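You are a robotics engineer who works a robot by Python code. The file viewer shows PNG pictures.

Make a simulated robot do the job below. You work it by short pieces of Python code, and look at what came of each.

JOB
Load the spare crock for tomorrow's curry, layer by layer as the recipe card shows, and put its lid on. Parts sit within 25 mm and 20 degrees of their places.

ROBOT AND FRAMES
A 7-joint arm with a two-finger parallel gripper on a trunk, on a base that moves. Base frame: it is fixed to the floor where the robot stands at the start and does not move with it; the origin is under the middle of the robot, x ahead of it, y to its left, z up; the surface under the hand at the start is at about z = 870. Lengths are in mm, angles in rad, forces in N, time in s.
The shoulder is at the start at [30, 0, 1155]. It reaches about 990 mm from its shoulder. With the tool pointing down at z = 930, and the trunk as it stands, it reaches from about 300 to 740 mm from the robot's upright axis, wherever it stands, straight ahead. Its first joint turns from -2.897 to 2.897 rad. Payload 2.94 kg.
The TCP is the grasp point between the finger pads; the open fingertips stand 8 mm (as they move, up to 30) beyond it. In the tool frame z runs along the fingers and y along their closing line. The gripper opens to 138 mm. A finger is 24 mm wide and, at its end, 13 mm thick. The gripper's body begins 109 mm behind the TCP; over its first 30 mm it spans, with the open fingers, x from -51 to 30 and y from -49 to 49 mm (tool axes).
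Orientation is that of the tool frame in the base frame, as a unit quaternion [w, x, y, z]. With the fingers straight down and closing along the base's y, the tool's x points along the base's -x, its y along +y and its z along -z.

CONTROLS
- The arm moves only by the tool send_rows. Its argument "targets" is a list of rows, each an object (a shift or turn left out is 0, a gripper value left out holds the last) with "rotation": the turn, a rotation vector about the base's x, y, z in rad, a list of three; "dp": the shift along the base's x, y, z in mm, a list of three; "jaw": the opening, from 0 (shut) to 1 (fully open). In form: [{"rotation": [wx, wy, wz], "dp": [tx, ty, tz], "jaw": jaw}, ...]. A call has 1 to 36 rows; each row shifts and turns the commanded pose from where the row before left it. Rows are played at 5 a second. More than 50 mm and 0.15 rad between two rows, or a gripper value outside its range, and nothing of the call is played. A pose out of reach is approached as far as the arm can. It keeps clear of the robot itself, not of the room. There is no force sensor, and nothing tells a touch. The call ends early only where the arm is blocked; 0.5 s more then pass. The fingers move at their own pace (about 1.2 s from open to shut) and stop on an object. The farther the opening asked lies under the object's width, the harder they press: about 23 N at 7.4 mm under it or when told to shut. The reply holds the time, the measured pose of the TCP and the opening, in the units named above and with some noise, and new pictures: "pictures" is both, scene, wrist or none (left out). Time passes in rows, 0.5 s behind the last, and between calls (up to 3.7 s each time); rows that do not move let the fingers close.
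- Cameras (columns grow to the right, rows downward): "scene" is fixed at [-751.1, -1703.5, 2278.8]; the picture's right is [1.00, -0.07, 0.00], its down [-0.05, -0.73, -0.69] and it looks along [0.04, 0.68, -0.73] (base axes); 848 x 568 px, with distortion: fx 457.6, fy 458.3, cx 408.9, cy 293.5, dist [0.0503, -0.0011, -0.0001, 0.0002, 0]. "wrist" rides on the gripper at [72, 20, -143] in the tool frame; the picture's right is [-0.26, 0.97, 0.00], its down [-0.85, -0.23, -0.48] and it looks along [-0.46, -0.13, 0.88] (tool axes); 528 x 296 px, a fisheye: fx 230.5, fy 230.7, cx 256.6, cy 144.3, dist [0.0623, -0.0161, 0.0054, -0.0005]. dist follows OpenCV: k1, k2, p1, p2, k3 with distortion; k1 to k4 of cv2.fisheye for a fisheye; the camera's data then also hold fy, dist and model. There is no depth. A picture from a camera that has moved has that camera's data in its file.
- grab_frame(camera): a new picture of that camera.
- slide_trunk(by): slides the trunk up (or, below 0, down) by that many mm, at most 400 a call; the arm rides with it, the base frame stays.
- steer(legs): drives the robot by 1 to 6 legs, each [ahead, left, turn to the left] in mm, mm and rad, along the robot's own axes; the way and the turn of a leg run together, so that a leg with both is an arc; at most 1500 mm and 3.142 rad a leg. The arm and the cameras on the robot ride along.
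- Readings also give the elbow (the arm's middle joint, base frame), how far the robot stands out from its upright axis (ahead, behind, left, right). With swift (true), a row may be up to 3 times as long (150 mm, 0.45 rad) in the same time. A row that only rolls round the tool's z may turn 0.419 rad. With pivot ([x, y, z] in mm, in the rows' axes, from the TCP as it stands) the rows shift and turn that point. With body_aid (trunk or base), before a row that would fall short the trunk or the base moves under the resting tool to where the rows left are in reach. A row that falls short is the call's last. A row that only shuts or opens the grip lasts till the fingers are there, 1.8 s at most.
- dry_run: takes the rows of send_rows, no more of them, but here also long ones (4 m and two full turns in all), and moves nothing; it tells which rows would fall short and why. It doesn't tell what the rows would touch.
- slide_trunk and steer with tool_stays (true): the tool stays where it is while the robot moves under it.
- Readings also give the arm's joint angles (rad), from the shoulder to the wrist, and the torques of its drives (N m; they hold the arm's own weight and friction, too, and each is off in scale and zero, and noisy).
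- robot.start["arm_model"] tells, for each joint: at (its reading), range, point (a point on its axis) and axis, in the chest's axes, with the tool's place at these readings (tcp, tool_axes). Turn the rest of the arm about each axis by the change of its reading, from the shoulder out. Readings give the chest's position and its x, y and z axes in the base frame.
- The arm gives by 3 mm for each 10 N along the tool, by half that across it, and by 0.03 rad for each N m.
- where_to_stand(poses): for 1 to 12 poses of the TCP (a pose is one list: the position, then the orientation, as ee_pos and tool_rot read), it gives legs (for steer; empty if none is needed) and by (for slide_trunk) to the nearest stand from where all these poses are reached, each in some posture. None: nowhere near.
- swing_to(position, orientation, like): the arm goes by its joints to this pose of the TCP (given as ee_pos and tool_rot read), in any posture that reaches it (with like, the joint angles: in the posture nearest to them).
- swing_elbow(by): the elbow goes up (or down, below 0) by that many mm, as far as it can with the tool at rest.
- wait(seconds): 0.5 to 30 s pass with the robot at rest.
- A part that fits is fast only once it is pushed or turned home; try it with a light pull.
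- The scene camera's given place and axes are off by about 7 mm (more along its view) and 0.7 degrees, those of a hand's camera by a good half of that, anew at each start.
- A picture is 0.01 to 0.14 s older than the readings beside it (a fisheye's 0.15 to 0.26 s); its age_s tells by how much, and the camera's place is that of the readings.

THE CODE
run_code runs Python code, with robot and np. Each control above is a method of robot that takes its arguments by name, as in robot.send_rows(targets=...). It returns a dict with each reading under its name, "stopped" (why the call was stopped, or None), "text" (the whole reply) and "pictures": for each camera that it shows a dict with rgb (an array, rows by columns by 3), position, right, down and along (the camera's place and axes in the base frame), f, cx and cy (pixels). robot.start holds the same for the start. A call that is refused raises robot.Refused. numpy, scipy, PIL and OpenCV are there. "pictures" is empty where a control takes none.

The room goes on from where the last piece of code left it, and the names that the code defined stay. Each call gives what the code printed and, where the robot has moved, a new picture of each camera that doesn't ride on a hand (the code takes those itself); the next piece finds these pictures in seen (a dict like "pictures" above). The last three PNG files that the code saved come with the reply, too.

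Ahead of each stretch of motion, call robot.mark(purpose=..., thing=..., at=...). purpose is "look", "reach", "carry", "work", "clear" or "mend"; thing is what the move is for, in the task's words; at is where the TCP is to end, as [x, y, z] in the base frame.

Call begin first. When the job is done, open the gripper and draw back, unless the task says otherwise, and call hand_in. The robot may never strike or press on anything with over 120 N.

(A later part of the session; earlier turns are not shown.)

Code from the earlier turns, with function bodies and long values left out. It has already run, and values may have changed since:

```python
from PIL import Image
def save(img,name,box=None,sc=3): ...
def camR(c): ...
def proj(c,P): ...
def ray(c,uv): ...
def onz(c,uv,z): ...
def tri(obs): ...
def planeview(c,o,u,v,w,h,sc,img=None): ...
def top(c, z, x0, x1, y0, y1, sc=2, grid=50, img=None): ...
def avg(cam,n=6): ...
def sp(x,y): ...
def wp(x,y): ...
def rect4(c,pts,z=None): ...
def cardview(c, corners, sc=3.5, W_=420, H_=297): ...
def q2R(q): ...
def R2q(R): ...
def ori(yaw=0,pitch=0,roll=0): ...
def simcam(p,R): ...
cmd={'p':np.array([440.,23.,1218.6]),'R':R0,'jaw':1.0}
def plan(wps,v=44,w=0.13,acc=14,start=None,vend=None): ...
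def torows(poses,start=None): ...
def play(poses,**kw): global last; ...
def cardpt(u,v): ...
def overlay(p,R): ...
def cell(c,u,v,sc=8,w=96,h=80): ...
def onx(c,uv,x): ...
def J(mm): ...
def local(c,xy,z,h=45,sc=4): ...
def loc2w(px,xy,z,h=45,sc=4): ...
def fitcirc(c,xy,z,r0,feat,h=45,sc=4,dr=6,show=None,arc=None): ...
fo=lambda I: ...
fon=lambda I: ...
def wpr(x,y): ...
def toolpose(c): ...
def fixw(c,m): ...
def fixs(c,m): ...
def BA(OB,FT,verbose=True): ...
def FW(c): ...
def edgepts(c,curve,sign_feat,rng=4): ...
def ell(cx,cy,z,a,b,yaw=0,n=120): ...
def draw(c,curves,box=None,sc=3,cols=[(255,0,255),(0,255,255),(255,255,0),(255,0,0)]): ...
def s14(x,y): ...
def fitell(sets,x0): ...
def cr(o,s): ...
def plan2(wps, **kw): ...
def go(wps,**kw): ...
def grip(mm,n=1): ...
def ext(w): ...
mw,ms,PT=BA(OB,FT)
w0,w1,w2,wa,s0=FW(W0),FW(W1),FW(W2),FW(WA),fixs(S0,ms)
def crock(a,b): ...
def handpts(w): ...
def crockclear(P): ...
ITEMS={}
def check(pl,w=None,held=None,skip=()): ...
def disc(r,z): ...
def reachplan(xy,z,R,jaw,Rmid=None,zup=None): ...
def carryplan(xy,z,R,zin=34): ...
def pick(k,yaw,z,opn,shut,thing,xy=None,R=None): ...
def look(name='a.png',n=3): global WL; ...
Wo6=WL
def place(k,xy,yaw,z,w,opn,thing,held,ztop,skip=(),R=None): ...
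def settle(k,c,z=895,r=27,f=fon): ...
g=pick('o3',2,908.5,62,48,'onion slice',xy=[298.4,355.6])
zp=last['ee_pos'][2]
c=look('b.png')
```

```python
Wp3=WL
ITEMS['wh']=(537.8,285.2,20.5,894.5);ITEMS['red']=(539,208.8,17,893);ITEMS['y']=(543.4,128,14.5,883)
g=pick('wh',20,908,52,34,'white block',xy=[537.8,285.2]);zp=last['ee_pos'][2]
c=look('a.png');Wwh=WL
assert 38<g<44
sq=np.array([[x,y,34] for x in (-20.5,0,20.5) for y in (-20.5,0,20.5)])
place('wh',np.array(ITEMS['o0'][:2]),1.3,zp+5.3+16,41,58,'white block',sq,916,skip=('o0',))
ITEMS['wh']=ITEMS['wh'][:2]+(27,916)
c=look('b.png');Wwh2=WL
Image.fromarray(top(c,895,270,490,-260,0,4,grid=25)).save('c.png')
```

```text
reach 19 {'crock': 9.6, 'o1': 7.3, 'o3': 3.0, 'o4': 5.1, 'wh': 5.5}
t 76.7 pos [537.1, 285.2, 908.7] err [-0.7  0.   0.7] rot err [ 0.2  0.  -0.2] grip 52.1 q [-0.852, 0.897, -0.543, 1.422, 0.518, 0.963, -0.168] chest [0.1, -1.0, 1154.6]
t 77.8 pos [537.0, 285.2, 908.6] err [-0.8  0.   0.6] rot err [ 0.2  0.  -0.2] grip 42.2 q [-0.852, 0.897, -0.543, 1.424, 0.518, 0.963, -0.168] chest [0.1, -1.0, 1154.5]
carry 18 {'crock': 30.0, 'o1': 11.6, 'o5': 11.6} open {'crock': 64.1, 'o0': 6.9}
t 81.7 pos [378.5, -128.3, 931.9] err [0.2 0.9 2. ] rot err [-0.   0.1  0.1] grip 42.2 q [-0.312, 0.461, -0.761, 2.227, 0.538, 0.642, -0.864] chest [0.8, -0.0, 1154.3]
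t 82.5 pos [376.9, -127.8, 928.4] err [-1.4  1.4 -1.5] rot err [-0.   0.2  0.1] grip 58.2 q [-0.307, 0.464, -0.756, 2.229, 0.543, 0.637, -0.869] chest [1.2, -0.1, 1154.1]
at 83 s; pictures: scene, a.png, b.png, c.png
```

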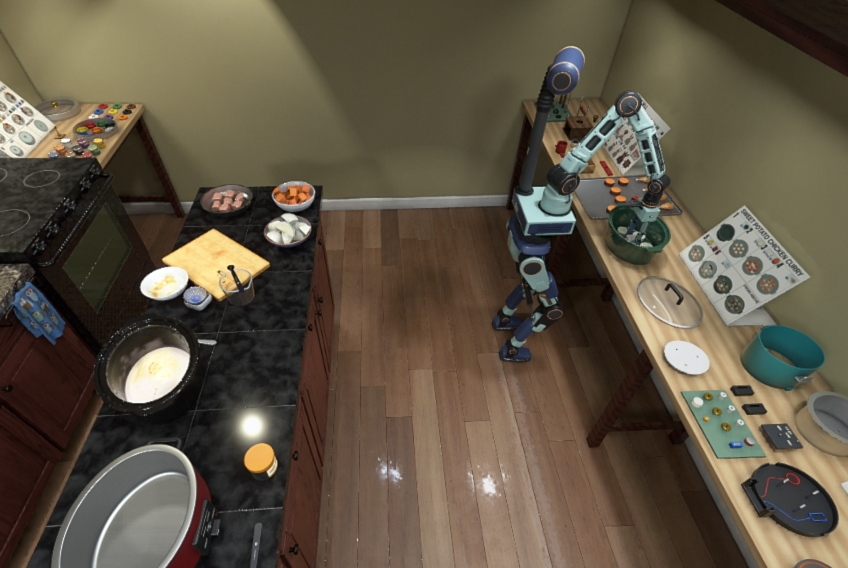

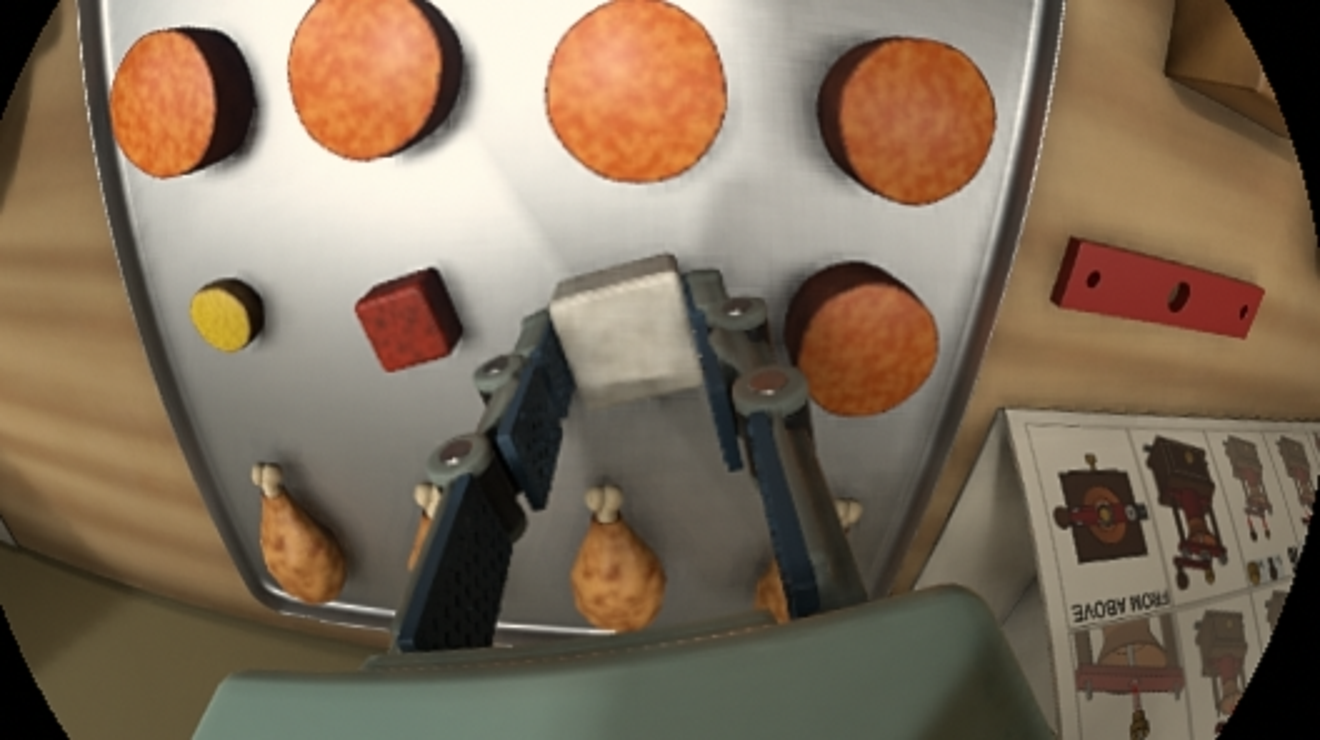

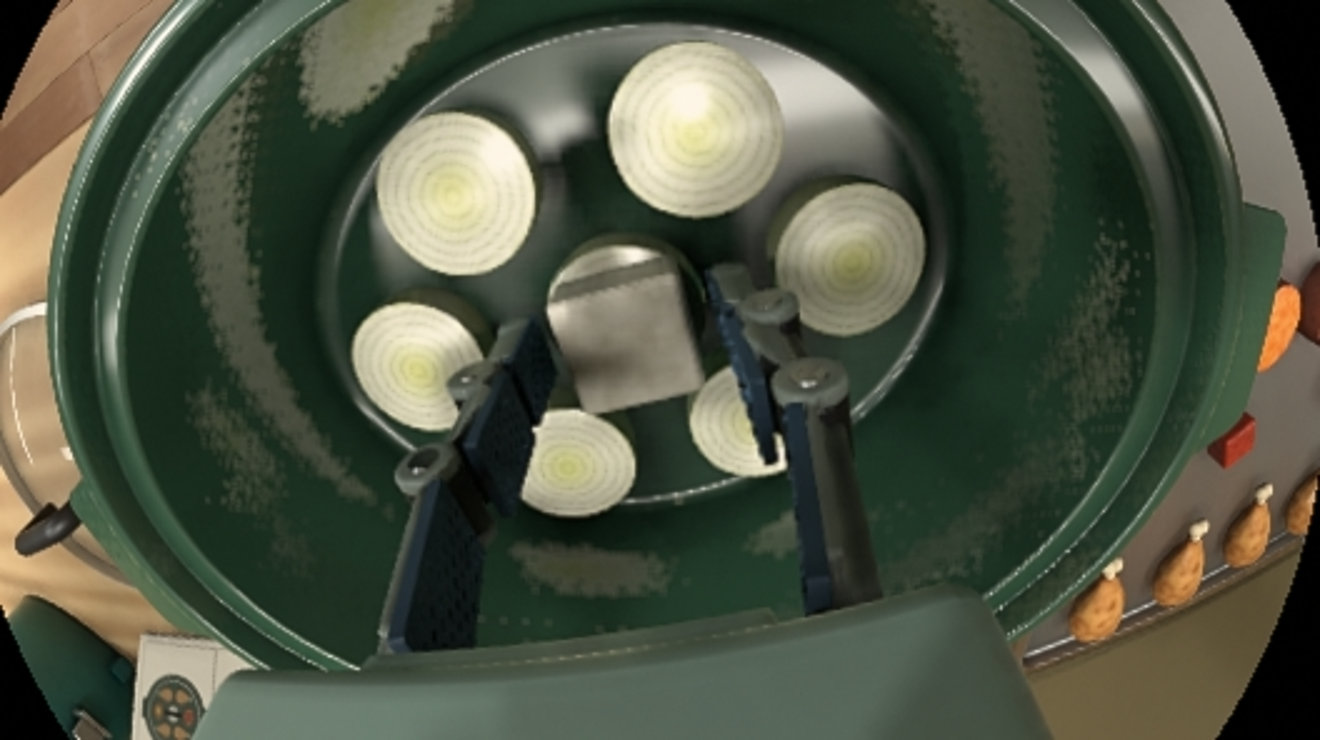

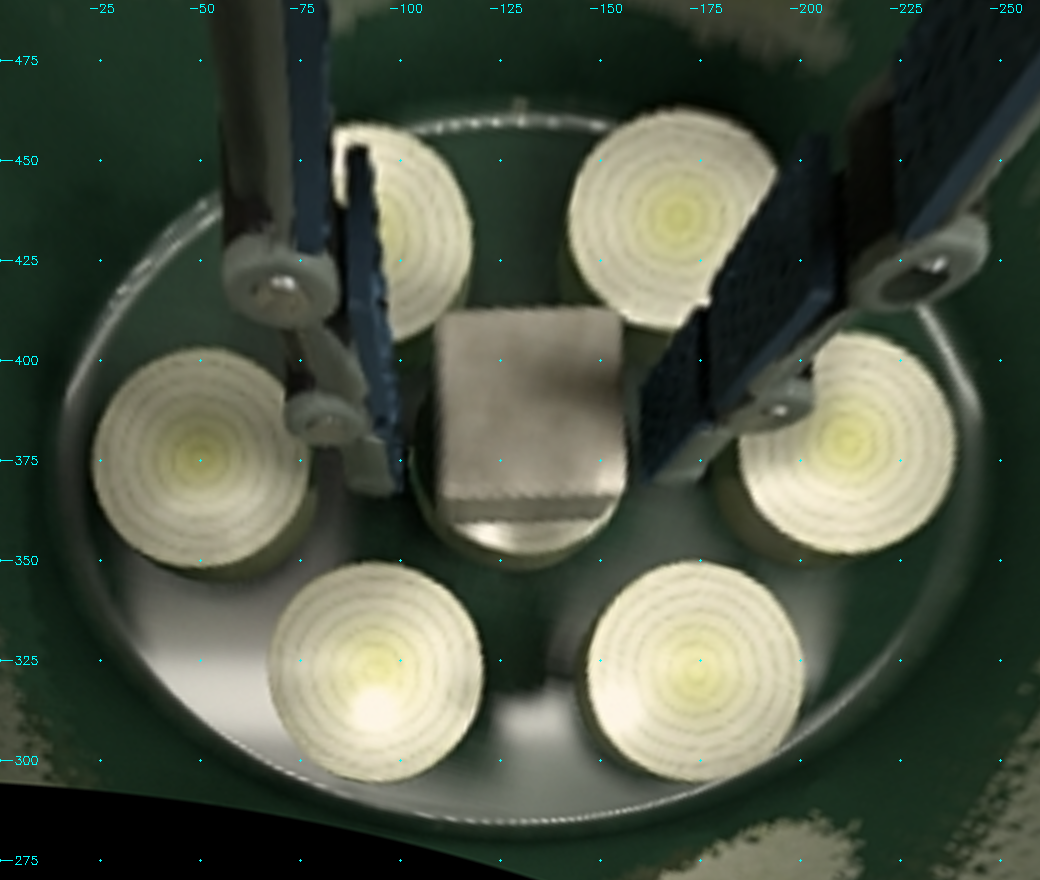

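```python
ITEMS['o1']=(322.3,-93.2,27.5,895);ITEMS['o6']=(375.4,-50,27.5,895);ITEMS['o4']=(379,-211.3,27.5,895);ITEMS['o2']=(436,-169.6,27.5,895);ITEMS['o5']=(432.6,-90.7,27.5,895)
def potato(k,yawp,onion,ab,yaw,name):
    g=pick(k,yawp,908,58,43,'sweet potato slice');zp=last['ee_pos'][2]
    globals()['Wg'+k]=avg('wrist',3)
    assert 47<g<53,g
    c=FW(globals()['Wg'+k]);p,r=fitcirc(c,PT[k][:2],893.3,25,fo)
    off=q2R(last['tool_rot']).inv().apply(p-np.array(last['ee_pos']));print('in hand',off.round(1),round(r,1))
    d=ori(yaw).apply([np.clip(off[0],-4,4),0,0])[:2]
    place(k,crock(*ab)-d,yaw,zp+6+16,50,58,'sweet potato slice',disc(25,34),915,skip=(onion,))
    c=look(name);globals()['Wr'+k]=WL;settle(k,c,915,25,fo)
potato('p0',-6,'o1',(38.5,-53),-10.7,'a.png')
potato('p1',-6,'o2',(-39,54.5),-10.7,'b.png')
```

```text
reach 14 {'crock': 10.1, 'p0': 4.0, 'o0': 9.6, 'wh': 2.0}
t 85.7 pos [384.2, 125.1, 907.9] err [-2.1  0.2 -0.1] rot err [-0.1  0.1  0. ] grip 58.2 q [-0.871, 0.492, -0.609, 2.218, 0.52, 0.572, -0.028] chest [-0.6, 0.3, 1154.0]
t 86.9 pos [386.1, 124.6, 907.8] err [-0.2 -0.3 -0.2] rot err [-0.1  0.1  0. ] grip 50.7 q [-0.869, 0.492, -0.607, 2.218, 0.52, 0.574, -0.028] chest [-0.6, 0.3, 1154.0]
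in hand [-1.8  0.1 14.5] 24.6
carry 14 {'crock': 11.5, 'o6': 9.3} open {'crock': 13.3, 'o1': 6.8, 'o3': 11.8, 'o6': 8.8}
t 90.0 pos [321.1, -92.2, 931.3] err [-1.6  0.7  1.5] rot err [-0.1  0.1 -0.1] grip 50.7 q [-0.546, 0.363, -0.934, 2.435, 0.567, 0.56, -0.663] chest [-0.6, -0.3, 1154.8]
t 90.5 pos [321.9, -92.4, 928.3] err [-0.8  0.5 -1.5] rot err [-0.1  0.1 -0.1] grip 57.5 q [-0.539, 0.367, -0.925, 2.438, 0.576, 0.553, -0.672] chest [-0.5, -0.5, 1154.6]
p0 at [325.  -93.9 915. ] aim [322.7 -92.9] 24.7
reach 14 {'crock': 13.6, 'o1': 9.5, 'o6': 11.1, 'p0': 3.6, 'p1': 4.0, 'p2': 9.7}
t 93.7 pos [460.3, 126.2, 907.1] err [-0.5  0.2 -0.9] rot err [0.  0.2 0. ] grip 57.5 q [-0.857, 0.675, -0.716, 1.969, 0.651, 0.745, -0.147] chest [-0.0, 0.2, 1154.4]
t 94.2 pos [460.2, 126.2, 907.1] err [-0.6  0.2 -0.9] rot err [ 0.   0.2 -0.1] grip 50.3 q [-0.857, 0.675, -0.716, 1.969, 0.651, 0.745, -0.147] chest [-0.1, 0.2, 1154.4]
in hand [-1.7 -1.5 13.8] 24.5
carry 16 {'crock': 13.3, 'o4': 9.2, 'o5': 11.7} open {'crock': 14.8, 'o2': 6.0, 'o4': 8.6, 'o5': 8.9}
t 97.7 pos [431.7, -167.5, 930.2] err [-0.3  0.4  1.1] rot err [0.  0.  0.1] grip 50.3 q [-0.248, 0.627, -0.801, 2.007, 0.641, 0.78, -0.754] chest [0.2, -1.6, 1155.2]
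t 98.3 pos [430.9, -169.1, 927.2] err [-1.1 -1.2 -1.9] rot err [0.  0.  0.1] grip 57.5 q [-0.244, 0.63, -0.796, 2.009, 0.646, 0.775, -0.757] chest [0.6, -1.8, 1155.0]
p1 at [ 434.7 -169.4  915. ] aim [ 432.  -167.9] 25.0
at 98 s; pictures: scene, a.png, b.png
```

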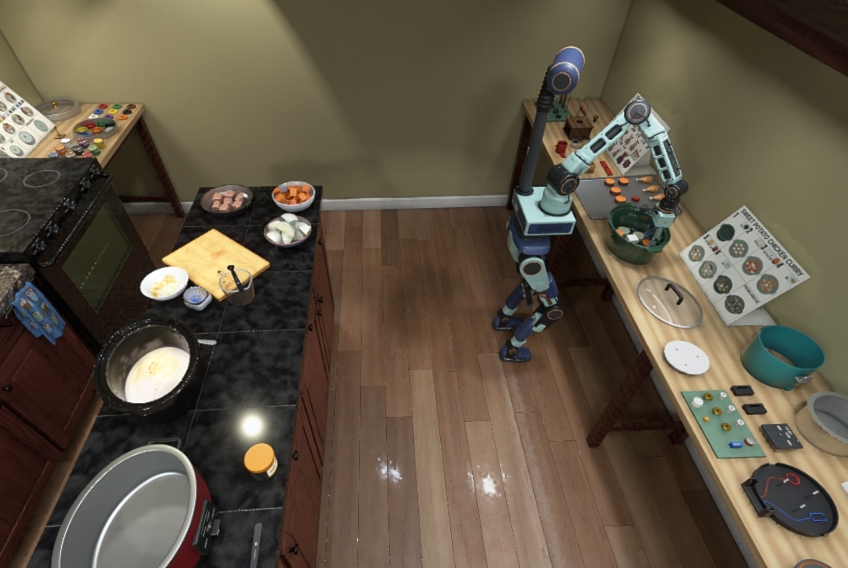

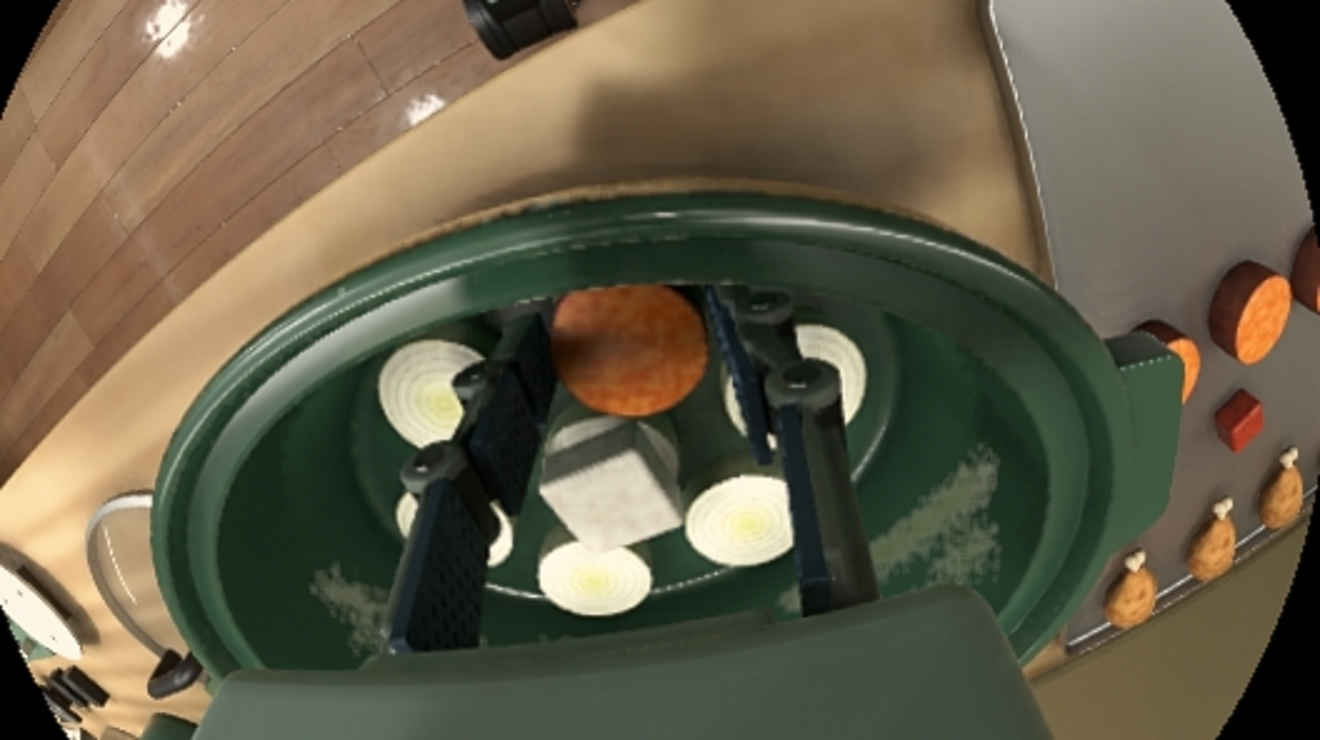

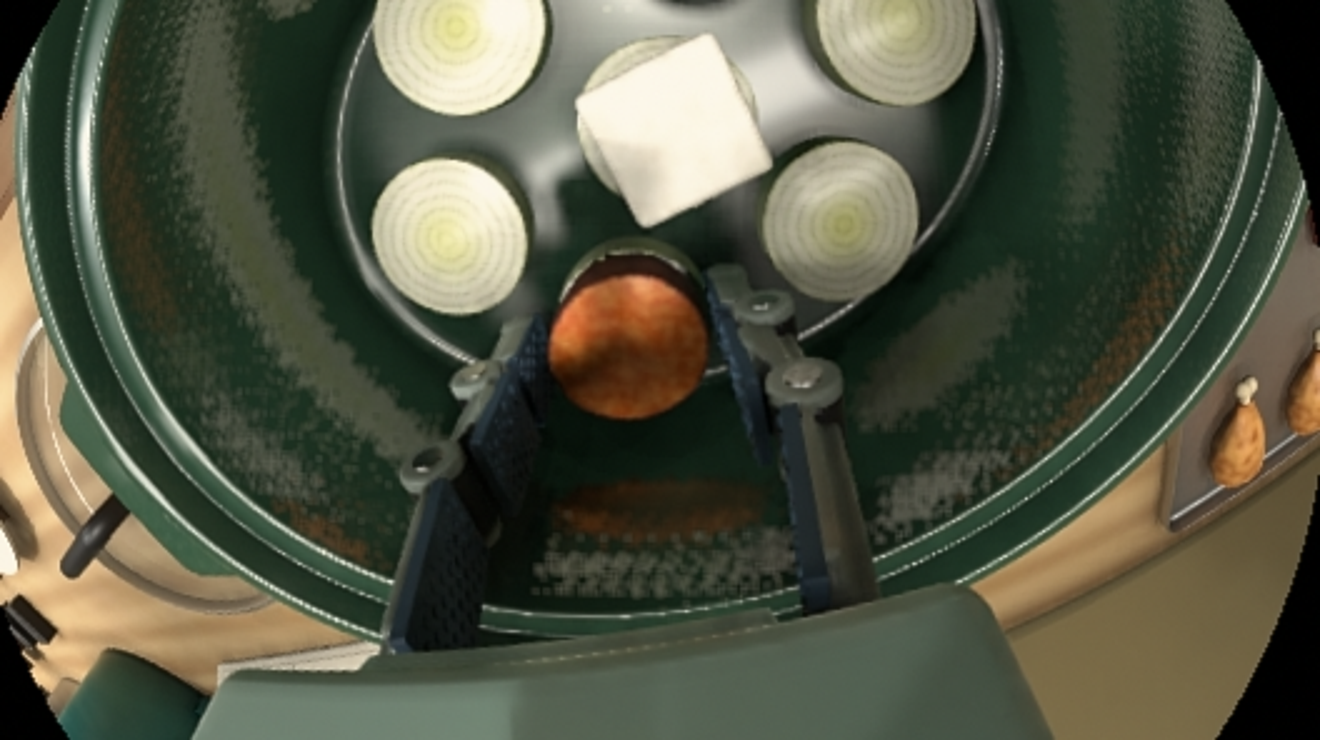

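```python
def potato(k,yawp,onion,ab,yaw,name):
    g=pick(k,yawp,908,58,43,'sweet potato slice');zp=last['ee_pos'][2]
    globals()['Wg'+k]=avg('wrist',3)
    assert 47<g<53,g
    c=FW(globals()['Wg'+k]);p,r=fitcirc(c,PT[k][:2],893.3,25,fo)
    off=q2R(last['tool_rot']).inv().apply(p-np.array(last['ee_pos']));print('in hand',off.round(1),round(r,1))
    d=ori(yaw).apply([np.clip(off[0],-4,4),0,0])[:2]
    place(k,crock(*ab)-d,yaw,zp+24.3,50,58,'sweet potato slice',disc(25,34),916,skip=(onion,))
    c=look(name);globals()['Wr'+k]=WL;settle(k,c,916,25,fo);print(last['elbow'])
potato('p2',4,'o5',(38.5,53),13.3,'a.png')
potato('p3',10,'o3',(-40.5,-54.3),13.3,'b.png')
```

```text
reach 16 {'crock': 15.2, 'o2': 8.9, 'o4': 10.8, 'o5': 11.0, 'p1': 3.2, 'p2': 4.0, 'p3': 11.4}
t 101.9 pos [456.6, 203.6, 905.9] err [ 0.1  0.  -2.1] rot err [-0.1  0.1 -0.1] grip 57.5 q [-0.963, 0.709, -0.668, 1.885, 0.623, 0.766, -0.122] chest [0.7, -1.7, 1155.4]
t 102.4 pos [456.6, 203.6, 906.2] err [ 0.1  0.  -1.8] rot err [-0.1  0.1 -0.1] grip 51.2 q [-0.963, 0.709, -0.67, 1.885, 0.623, 0.766, -0.122] chest [0.7, -1.8, 1155.4]
in hand [-1.7 -1.2 12.9] 24.5
carry 15 {'crock': 15.0, 'o6': 9.0, 'o0': 10.8, 'wh': 11.2} open {'crock': 16.5, 'o2': 11.2, 'o5': 7.5, 'o6': 8.7, 'p1': 10.5}
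t 105.7 pos [428.1, -91.3, 929.6] err [-0.6 -0.1 -0.9] rot err [-0.1  0.2 -0.1] grip 51.2 q [-0.407, 0.548, -0.756, 2.103, 0.579, 0.709, -0.962] chest [-1.3, 0.4, 1154.1]
t 106.3 pos [428.2, -90.9, 929.6] err [-0.5  0.3 -0.9] rot err [-0.1  0.1 -0.1] grip 58.0 q [-0.408, 0.548, -0.756, 2.103, 0.579, 0.709, -0.962] chest [-1.4, 0.4, 1154.1]
p2 at [431.8 -93.  916. ] aim [428.7 -91.2] 25.1
[231.0, 60.6, 1449.2]
reach 16 {'crock': 16.9, 'o5': 10.3, 'o6': 11.2, 'p1': 10.5, 'p2': 1.7, 'p3': 4.0}
t 110.0 pos [460.2, 282.5, 906.0] err [-0.9  0.  -2. ] rot err [-0.1 -0.   0.2] grip 58.0 q [-1.049, 0.785, -0.642, 1.719, 0.599, 0.845, -0.044] chest [-1.4, 0.3, 1154.2]
t 111.1 pos [460.3, 282.5, 906.1] err [-0.8  0.  -1.9] rot err [-0.1 -0.   0.2] grip 51.1 q [-1.047, 0.785, -0.642, 1.721, 0.6, 0.845, -0.044] chest [-1.4, 0.4, 1154.3]
in hand [-1.9 -0.5 12.8] 24.5
carry 19 {'crock': 9.5, 'o4': 10.5} open {'crock': 11.0, 'o1': 11.1, 'o3': 7.3, 'o4': 10.2, 'p0': 10.2}
t 115.3 pos [322.5, -172.9, 930.2] err [-0.6 -0.2 -0.2] rot err [ 0.  -0.1 -0.1] grip 51.1 q [-0.25, 0.435, -0.878, 2.332, 0.604, 0.609, -1.328] chest [0.4, -0.4, 1154.7]
t 115.8 pos [322.4, -172.7, 930.4] err [-0.7 -0.   0. ] rot err [ 0.  -0.1 -0.1] grip 57.8 q [-0.25, 0.433, -0.88, 2.332, 0.602, 0.609, -1.326] chest [0.3, -0.3, 1154.7]
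p3 at [ 325.8 -171.8  916. ] aim [ 323.1 -172.7] 25.0
[202.6, 16.4, 1473.7]
at 116 s; pictures: scene, a.png, b.png
```

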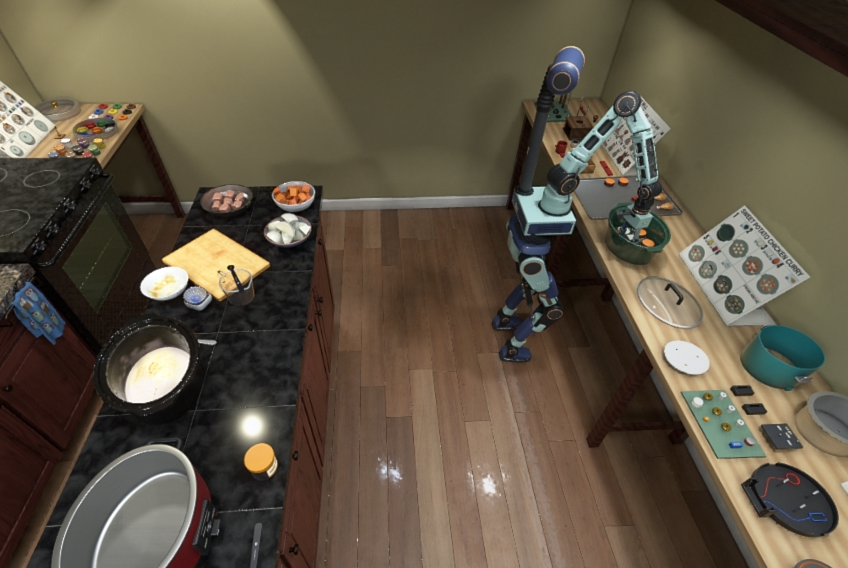

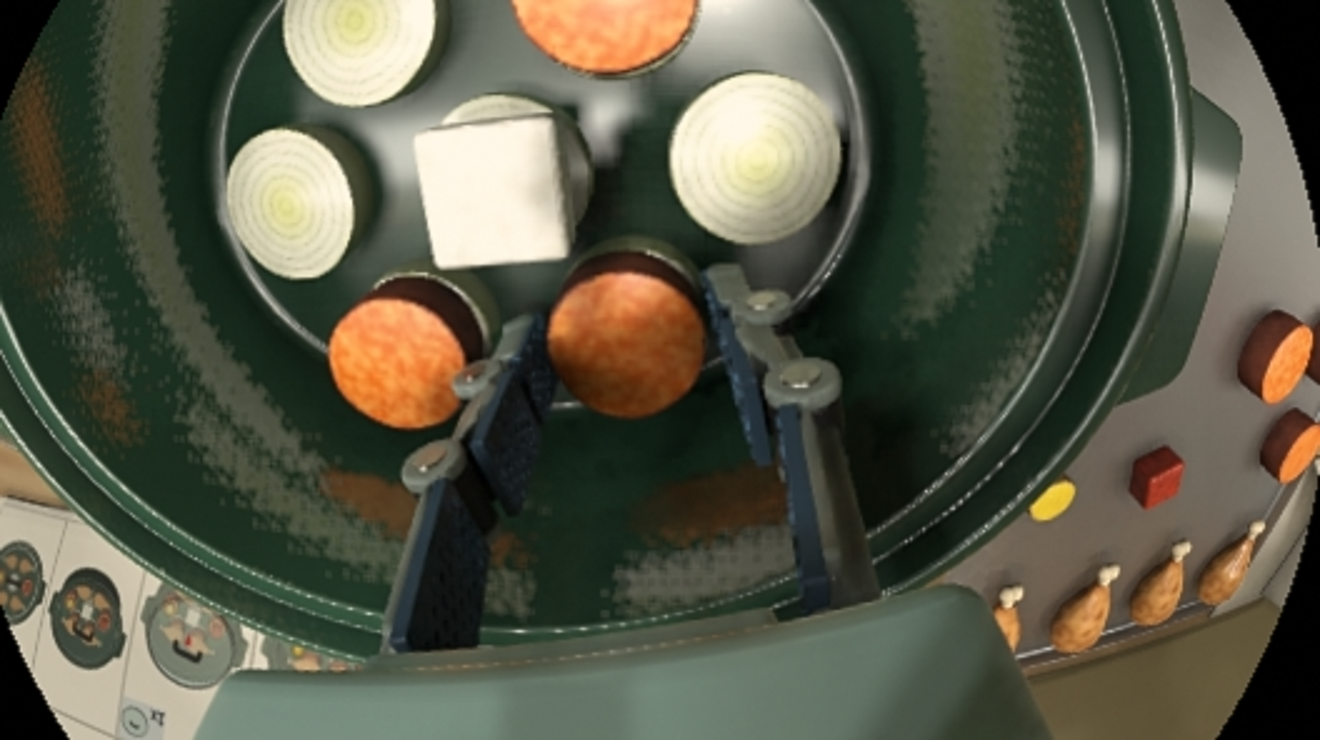

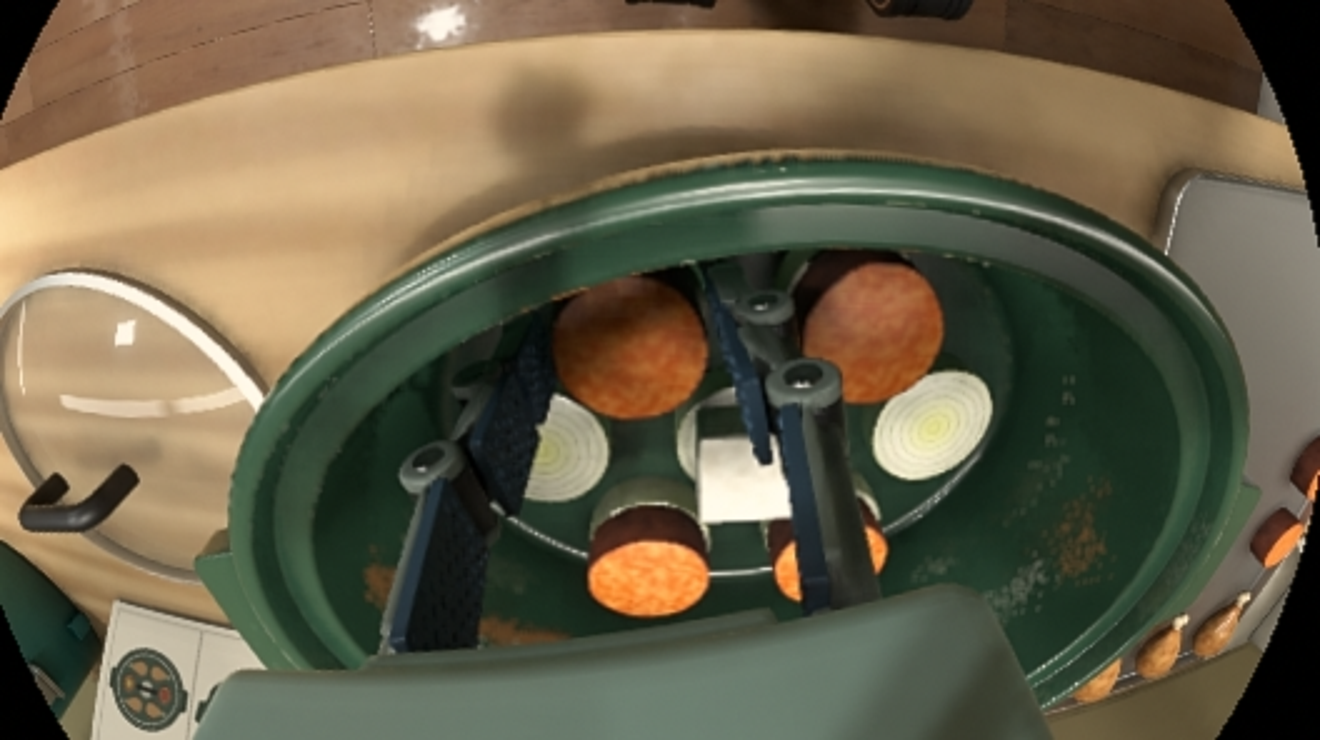

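```python
potato('p4',-50,'o4',(-80.8,-1),-89,'a.png')
potato('p5',-75,'o6',(80.5,-1),-89,'b.png')
save(Wgp5['rgb'],'c.png',None,3)
```

```text
reach 20 {'crock': 11.3, 'o3': 10.2, 'p0': 10.2, 'p3': 3.9, 'p4': 4.0}
t 120.3 pos [457.7, 364.6, 906.8] err [-0.8  0.9 -1.2] rot err [-0.2 -0.1 -0.2] grip 57.8 q [-1.216, 0.951, -0.803, 1.517, 0.761, 1.009, 1.08] chest [0.3, -0.4, 1154.7]
t 120.8 pos [457.6, 364.6, 906.8] err [-0.9  0.9 -1.2] rot err [-0.2 -0.1 -0.2] grip 51.0 q [-1.216, 0.949, -0.803, 1.517, 0.761, 1.009, 1.079] chest [0.3, -0.3, 1154.7]
in hand [-1.  -0.4 13.5] 24.2
carry 21 {'crock': 20.2, 'o2': 9.6, 'o3': 8.3, 'p1': 8.3, 'p3': 6.1} open {'crock': 17.6, 'o2': 9.0, 'o3': 8.2, 'o4': 8.1, 'p1': 6.3, 'p3': 4.4}
t 125.3 pos [378.6, -211.7, 930.1] err [-0.5 -1.4 -1. ] rot err [0.1 0.1 0.3] grip 51.0 q [-0.246, 0.646, -0.967, 2.108, 0.77, 0.792, 0.34] chest [0.3, -0.2, 1154.3]
t 125.9 pos [378.3, -210.3, 928.8] err [-0.8 -0.  -2.3] rot err [0.1 0.1 0.3] grip 57.7 q [-0.246, 0.646, -0.965, 2.11, 0.771, 0.789, 0.34] chest [0.3, -0.3, 1154.2]
p4 at [ 376.9 -214.   916. ] aim [ 379.1 -210.3] 24.8
[260.4, 29.9, 1428.8]
reach 21 {'crock': 18.0, 'o2': 11.6, 'o3': 11.0, 'o4': 10.9, 'p1': 6.3, 'p3': 4.4, 'p4': 2.0, 'p5': 4.0}
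t 130.7 pos [533.0, 365.8, 907.4] err [-1.   0.7 -0.6] rot err [ 0.2  0.  -0. ] grip 57.7 q [-1.07, 1.112, -0.864, 1.213, 0.836, 1.169, 1.496] chest [0.3, -0.3, 1154.7]
t 131.8 pos [532.9, 365.9, 907.3] err [-1.1  0.8 -0.7] rot err [ 0.2  0.  -0. ] grip 51.1 q [-1.072, 1.112, -0.864, 1.215, 0.836, 1.169, 1.496] chest [0.3, -0.3, 1154.7]
in hand [-1.1 -0.8 14. ] 24.3
carry 18 {'crock': 18.6, 'o1': 10.8, 'o5': 11.3, 'p0': 9.6} open {'crock': 16.1, 'o1': 10.4, 'o5': 10.6, 'o6': 8.6, 'p0': 8.3, 'p2': 10.7}
t 135.9 pos [373.8, -48.9, 931.3] err [-1.7  0.1 -0.3] rot err [-0.1  0.1 -0. ] grip 51.1 q [-0.738, 0.511, -1.007, 2.304, 0.717, 0.679, 0.749] chest [-1.3, -0.9, 1154.7]
t 136.4 pos [374.3, -49.0, 930.9] err [-1.2 -0.  -0.7] rot err [-0.1  0.1  0.3] grip 58.1 q [-0.737, 0.513, -1.005, 2.302, 0.717, 0.679, 0.749] chest [-1.1, -0.9, 1154.7]
p5 at [376.1 -52.4 916. ] aim [375.5 -49. ] 25.1
[190.9, 107.5, 1459.7]
at 136 s; pictures: scene, a.png, b.png, c.png
```

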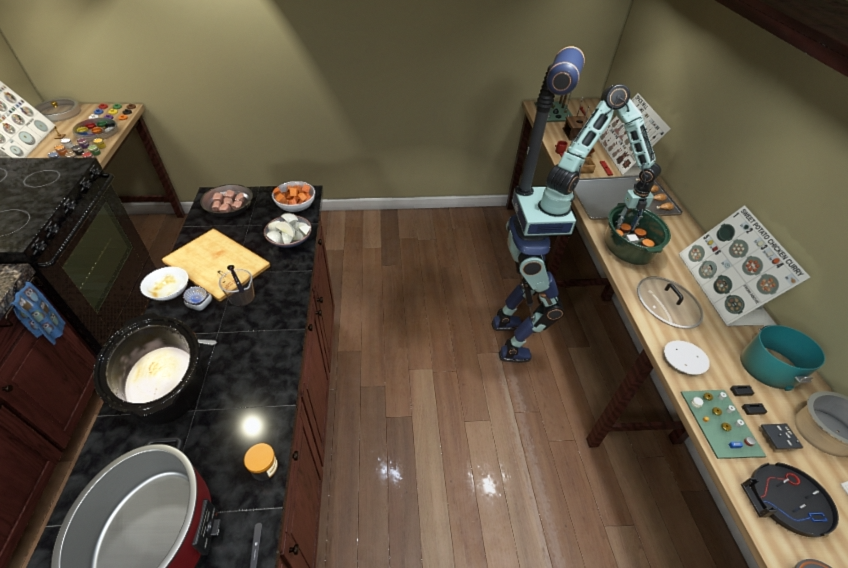

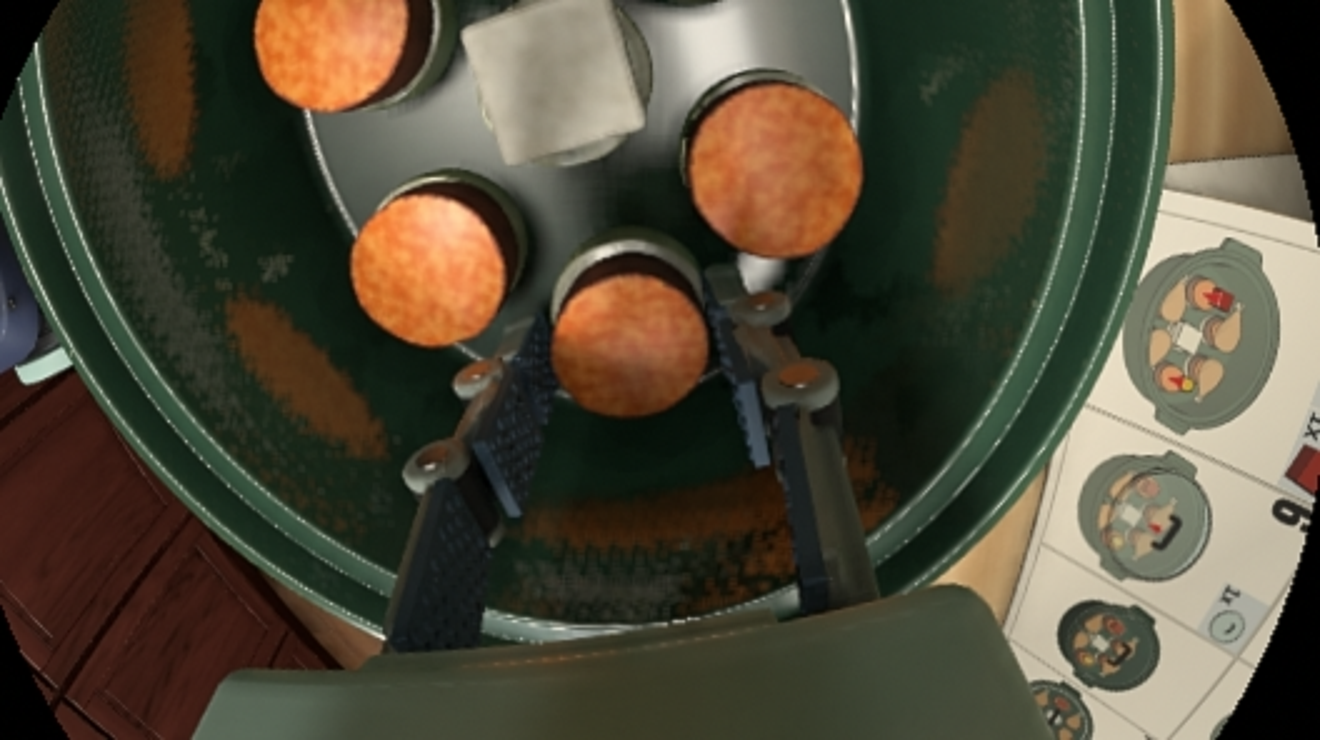

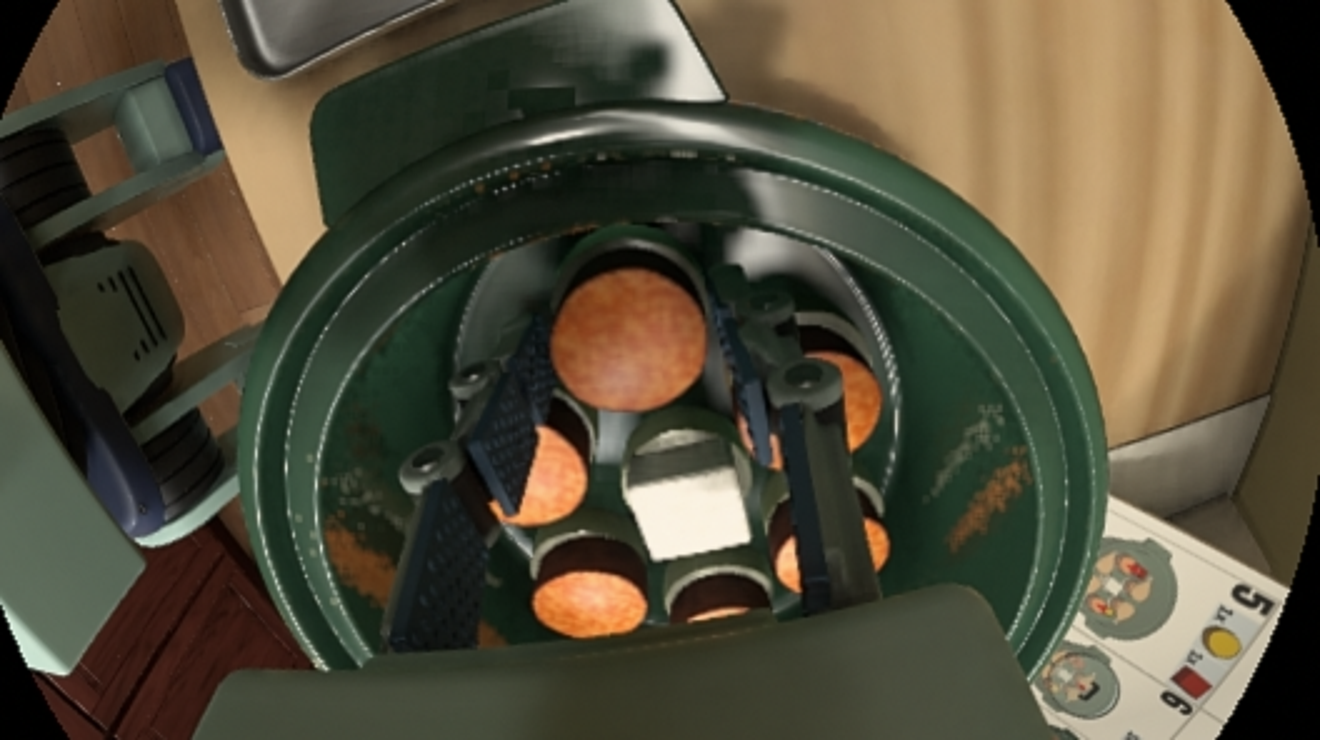

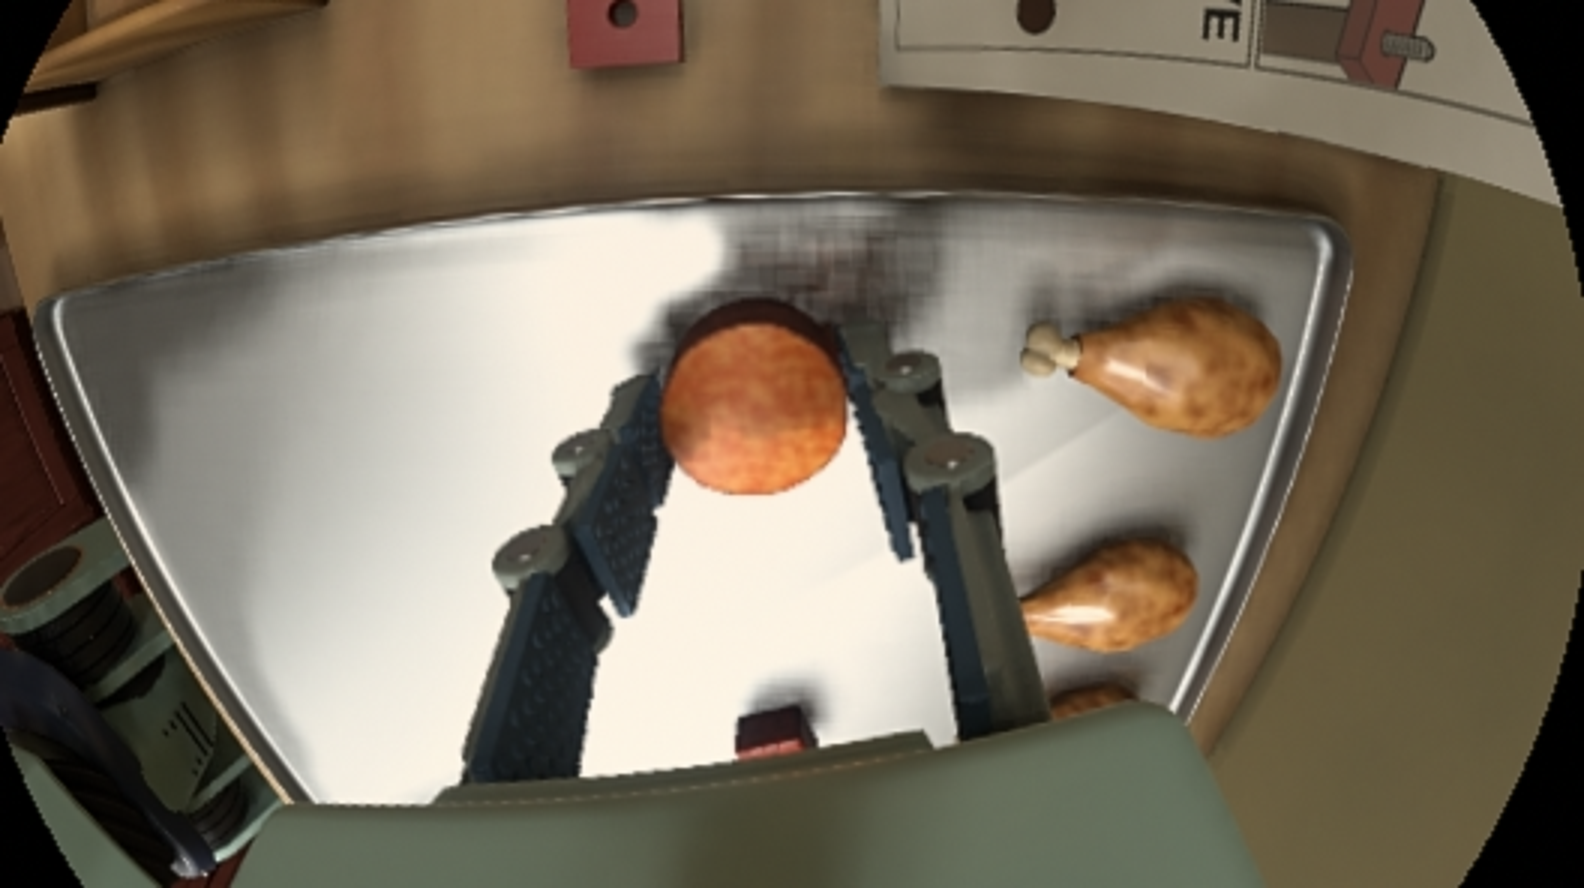

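```python
views={'W0':w0,'W2':w2,'Wo6':FW(Wo6),'Wwh':FW(Wwh),'gp5':FW(Wgp5),'gp4':FW(Wgp4),'gp1':FW(Wgp1),'Wwh2':FW(Wwh2)}
ims=[top(c,888,590,730,80,430,2.2,grid=25) for c in views.values()]
Image.fromarray(np.vstack([np.hstack(ims[i:i+2]) for i in range(0,8,2)])).save('a.png')
print({k:c['position'].round() for k,c in views.items()})
```

```text
{'W0': array([ 364.,   49., 1365.]), 'W2': array([ 270.,  189., 1091.]), 'Wo6': array([ 404.,  439., 1055.]), 'Wwh': array([ 456.,  284., 1056.]), 'gp5': array([ 538.,  446., 1055.]), 'gp4': array([ 428.,  440., 1054.]), 'gp1': array([ 387.,  159., 1055.]), 'Wwh2': array([ 301., -105., 1076.])}
at 136 s; pictures: a.png
```

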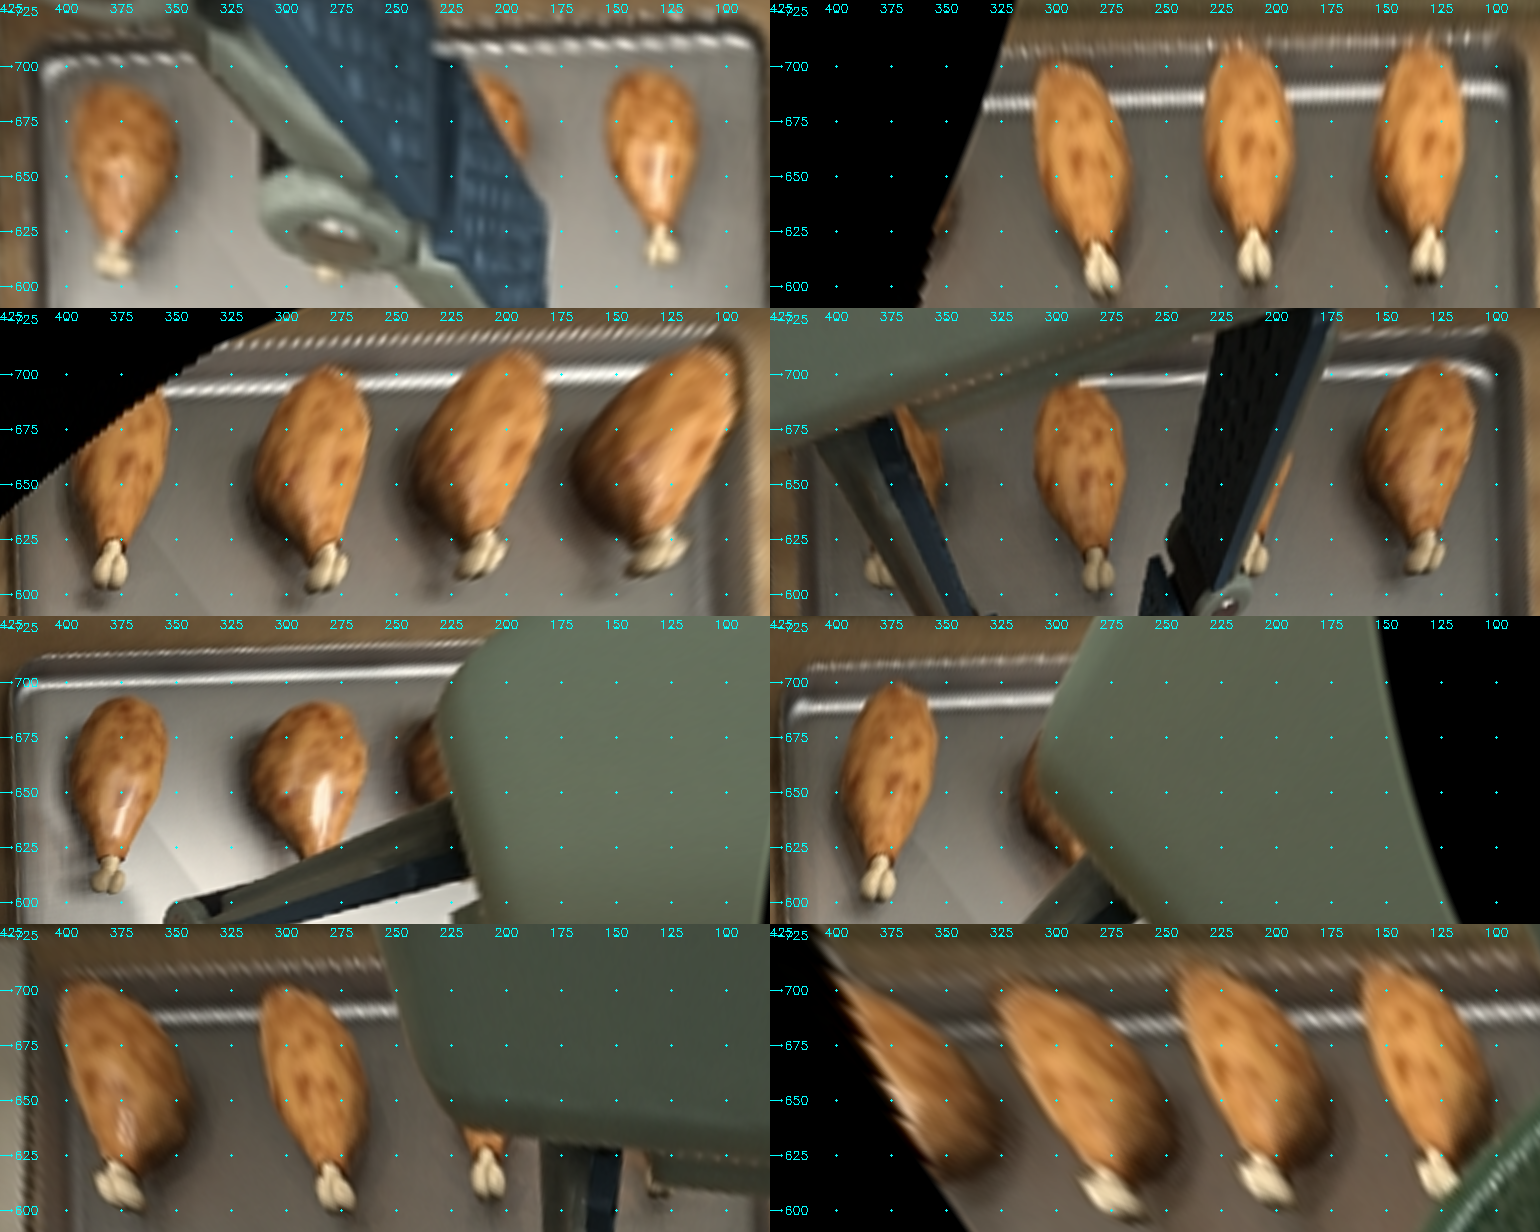

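```python
for k,vs in {'p0':[Wrp0,Wrp3],'p1':[Wrp1,Wrp4,Wrp2],'p2':[Wrp2],'p3':[Wrp3,Wrp4],'p4':[Wrp4],'p5':[Wrp5]}.items():
    R_=[fitcirc(FW(v),ITEMS[k][:2],917,25,fo) for v in vs];print(k,[(p.round(1).tolist(),round(r,1)) for p,r in R_])
    m=np.mean([p for p,r in R_],0);ITEMS[k]=(m[0],m[1],25,917)
DR={'d0':((666.5,132.8),2.9),'d1':((664,211),0.5),'d2':((659.5,289),9),'d3':((660,375.5),-5)}
for k,(xy,yw) in DR.items():
    for pit in (0,8,14):
        R=ori(yw,pit);p=np.r_[xy,888.5]-R.apply([0,0,20.5])
        rows=torows([(cmd['p']+[0,0,130],cmd['R'],.4),(p+[0,0,100],R,.4),(p,R,.4)])
        print(k,pit,robot.dry_run(targets=rows)['text'])
drum=np.array([[x,s*w_,20.5+z] for x,w_,h_ in [(-29,0,0),(-20,14,10),(0,20,15),(20,14,10),(40,6,6),(52,8,5),(56,5,3)] for s,z in [(-1,0),(1,0),(0,h_)]])
sv=dict(cmd)
for a,b,yw in [(39.5,51.5,-85),(39.5,-51.5,-95),(-39.5,51.5,85),(-39.5,-51.5,95)]:
    p=np.r_[crock(a,b),952.5];cmd.update(p=p+[0,0,60],R=ori(yw+1.3));print(a,b,check([(p,ori(yw+1.3),0)],47),crockclear(p+ori(yw+1.3).apply(drum)).min().round(1))
cmd.update(sv)
Image.fromarray(np.hstack([top(FW(Wgp5),z,590,730,330,440,5,grid=10) for z in (876,888.5)])).save('a.png')
```

```text
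p0 [([324.1, -93.4, 917.0], np.float64(24.4)), ([321.9, -92.2, 917.0], np.float64(24.5))]
p1 [([433.8, -168.9, 917.0], np.float64(24.6)), ([431.3, -169.5, 917.0], np.float64(24.5)), ([435.5, -170.7, 917.0], np.float64(25.0))]
p2 [([431.3, -92.9, 917.0], np.float64(24.9))]
p3 [([325.3, -171.7, 917.0], np.float64(24.8)), ([323.1, -172.8, 917.0], np.float64(25.0))]
p4 [([377.1, -213.5, 917.0], np.float64(24.7))]
p5 [([376.3, -51.9, 917.0], np.float64(24.9))]
d0 0 every row is in reach
d0 8 every row is in reach
d0 14 every row is in reach
d1 0 every row is in reach
d1 8 every row is in reach
d1 14 every row is in reach
d2 0 every row is in reach
d2 8 every row is in reach
d2 14 every row is in reach
d3 0 would fall short: row 2, 3 (row 2: the arm is stretched; short by 36.0 mm and 0.087 rad; no clear posture reaches the last pose from here; it does with the base 100.0 mm ahead and 0.0 to the left; it does with the tool turned by [0.175, -0.192, 0.0] rad about the base axes; with body_aid the robot looks for a place from which the rows are in reach)
d3 8 every row is in reach
d3 14 every row is in reach
39.5 51.5 {'crock': 3.8, 'p2': 6.3, 'p5': 10.6, 'wh': 7.3} 12.7
39.5 -51.5 {'crock': 3.8, 'p0': 6.3, 'p5': 10.4, 'wh': 7.4} 12.7
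-39.5 51.5 {'crock': 3.8, 'p1': 6.3, 'wh': 8.0} 12.7
-39.5 -51.5 {'crock': 3.8, 'p3': 6.3, 'wh': 8.0} 12.7
at 136 s; pictures: scene, a.png
```

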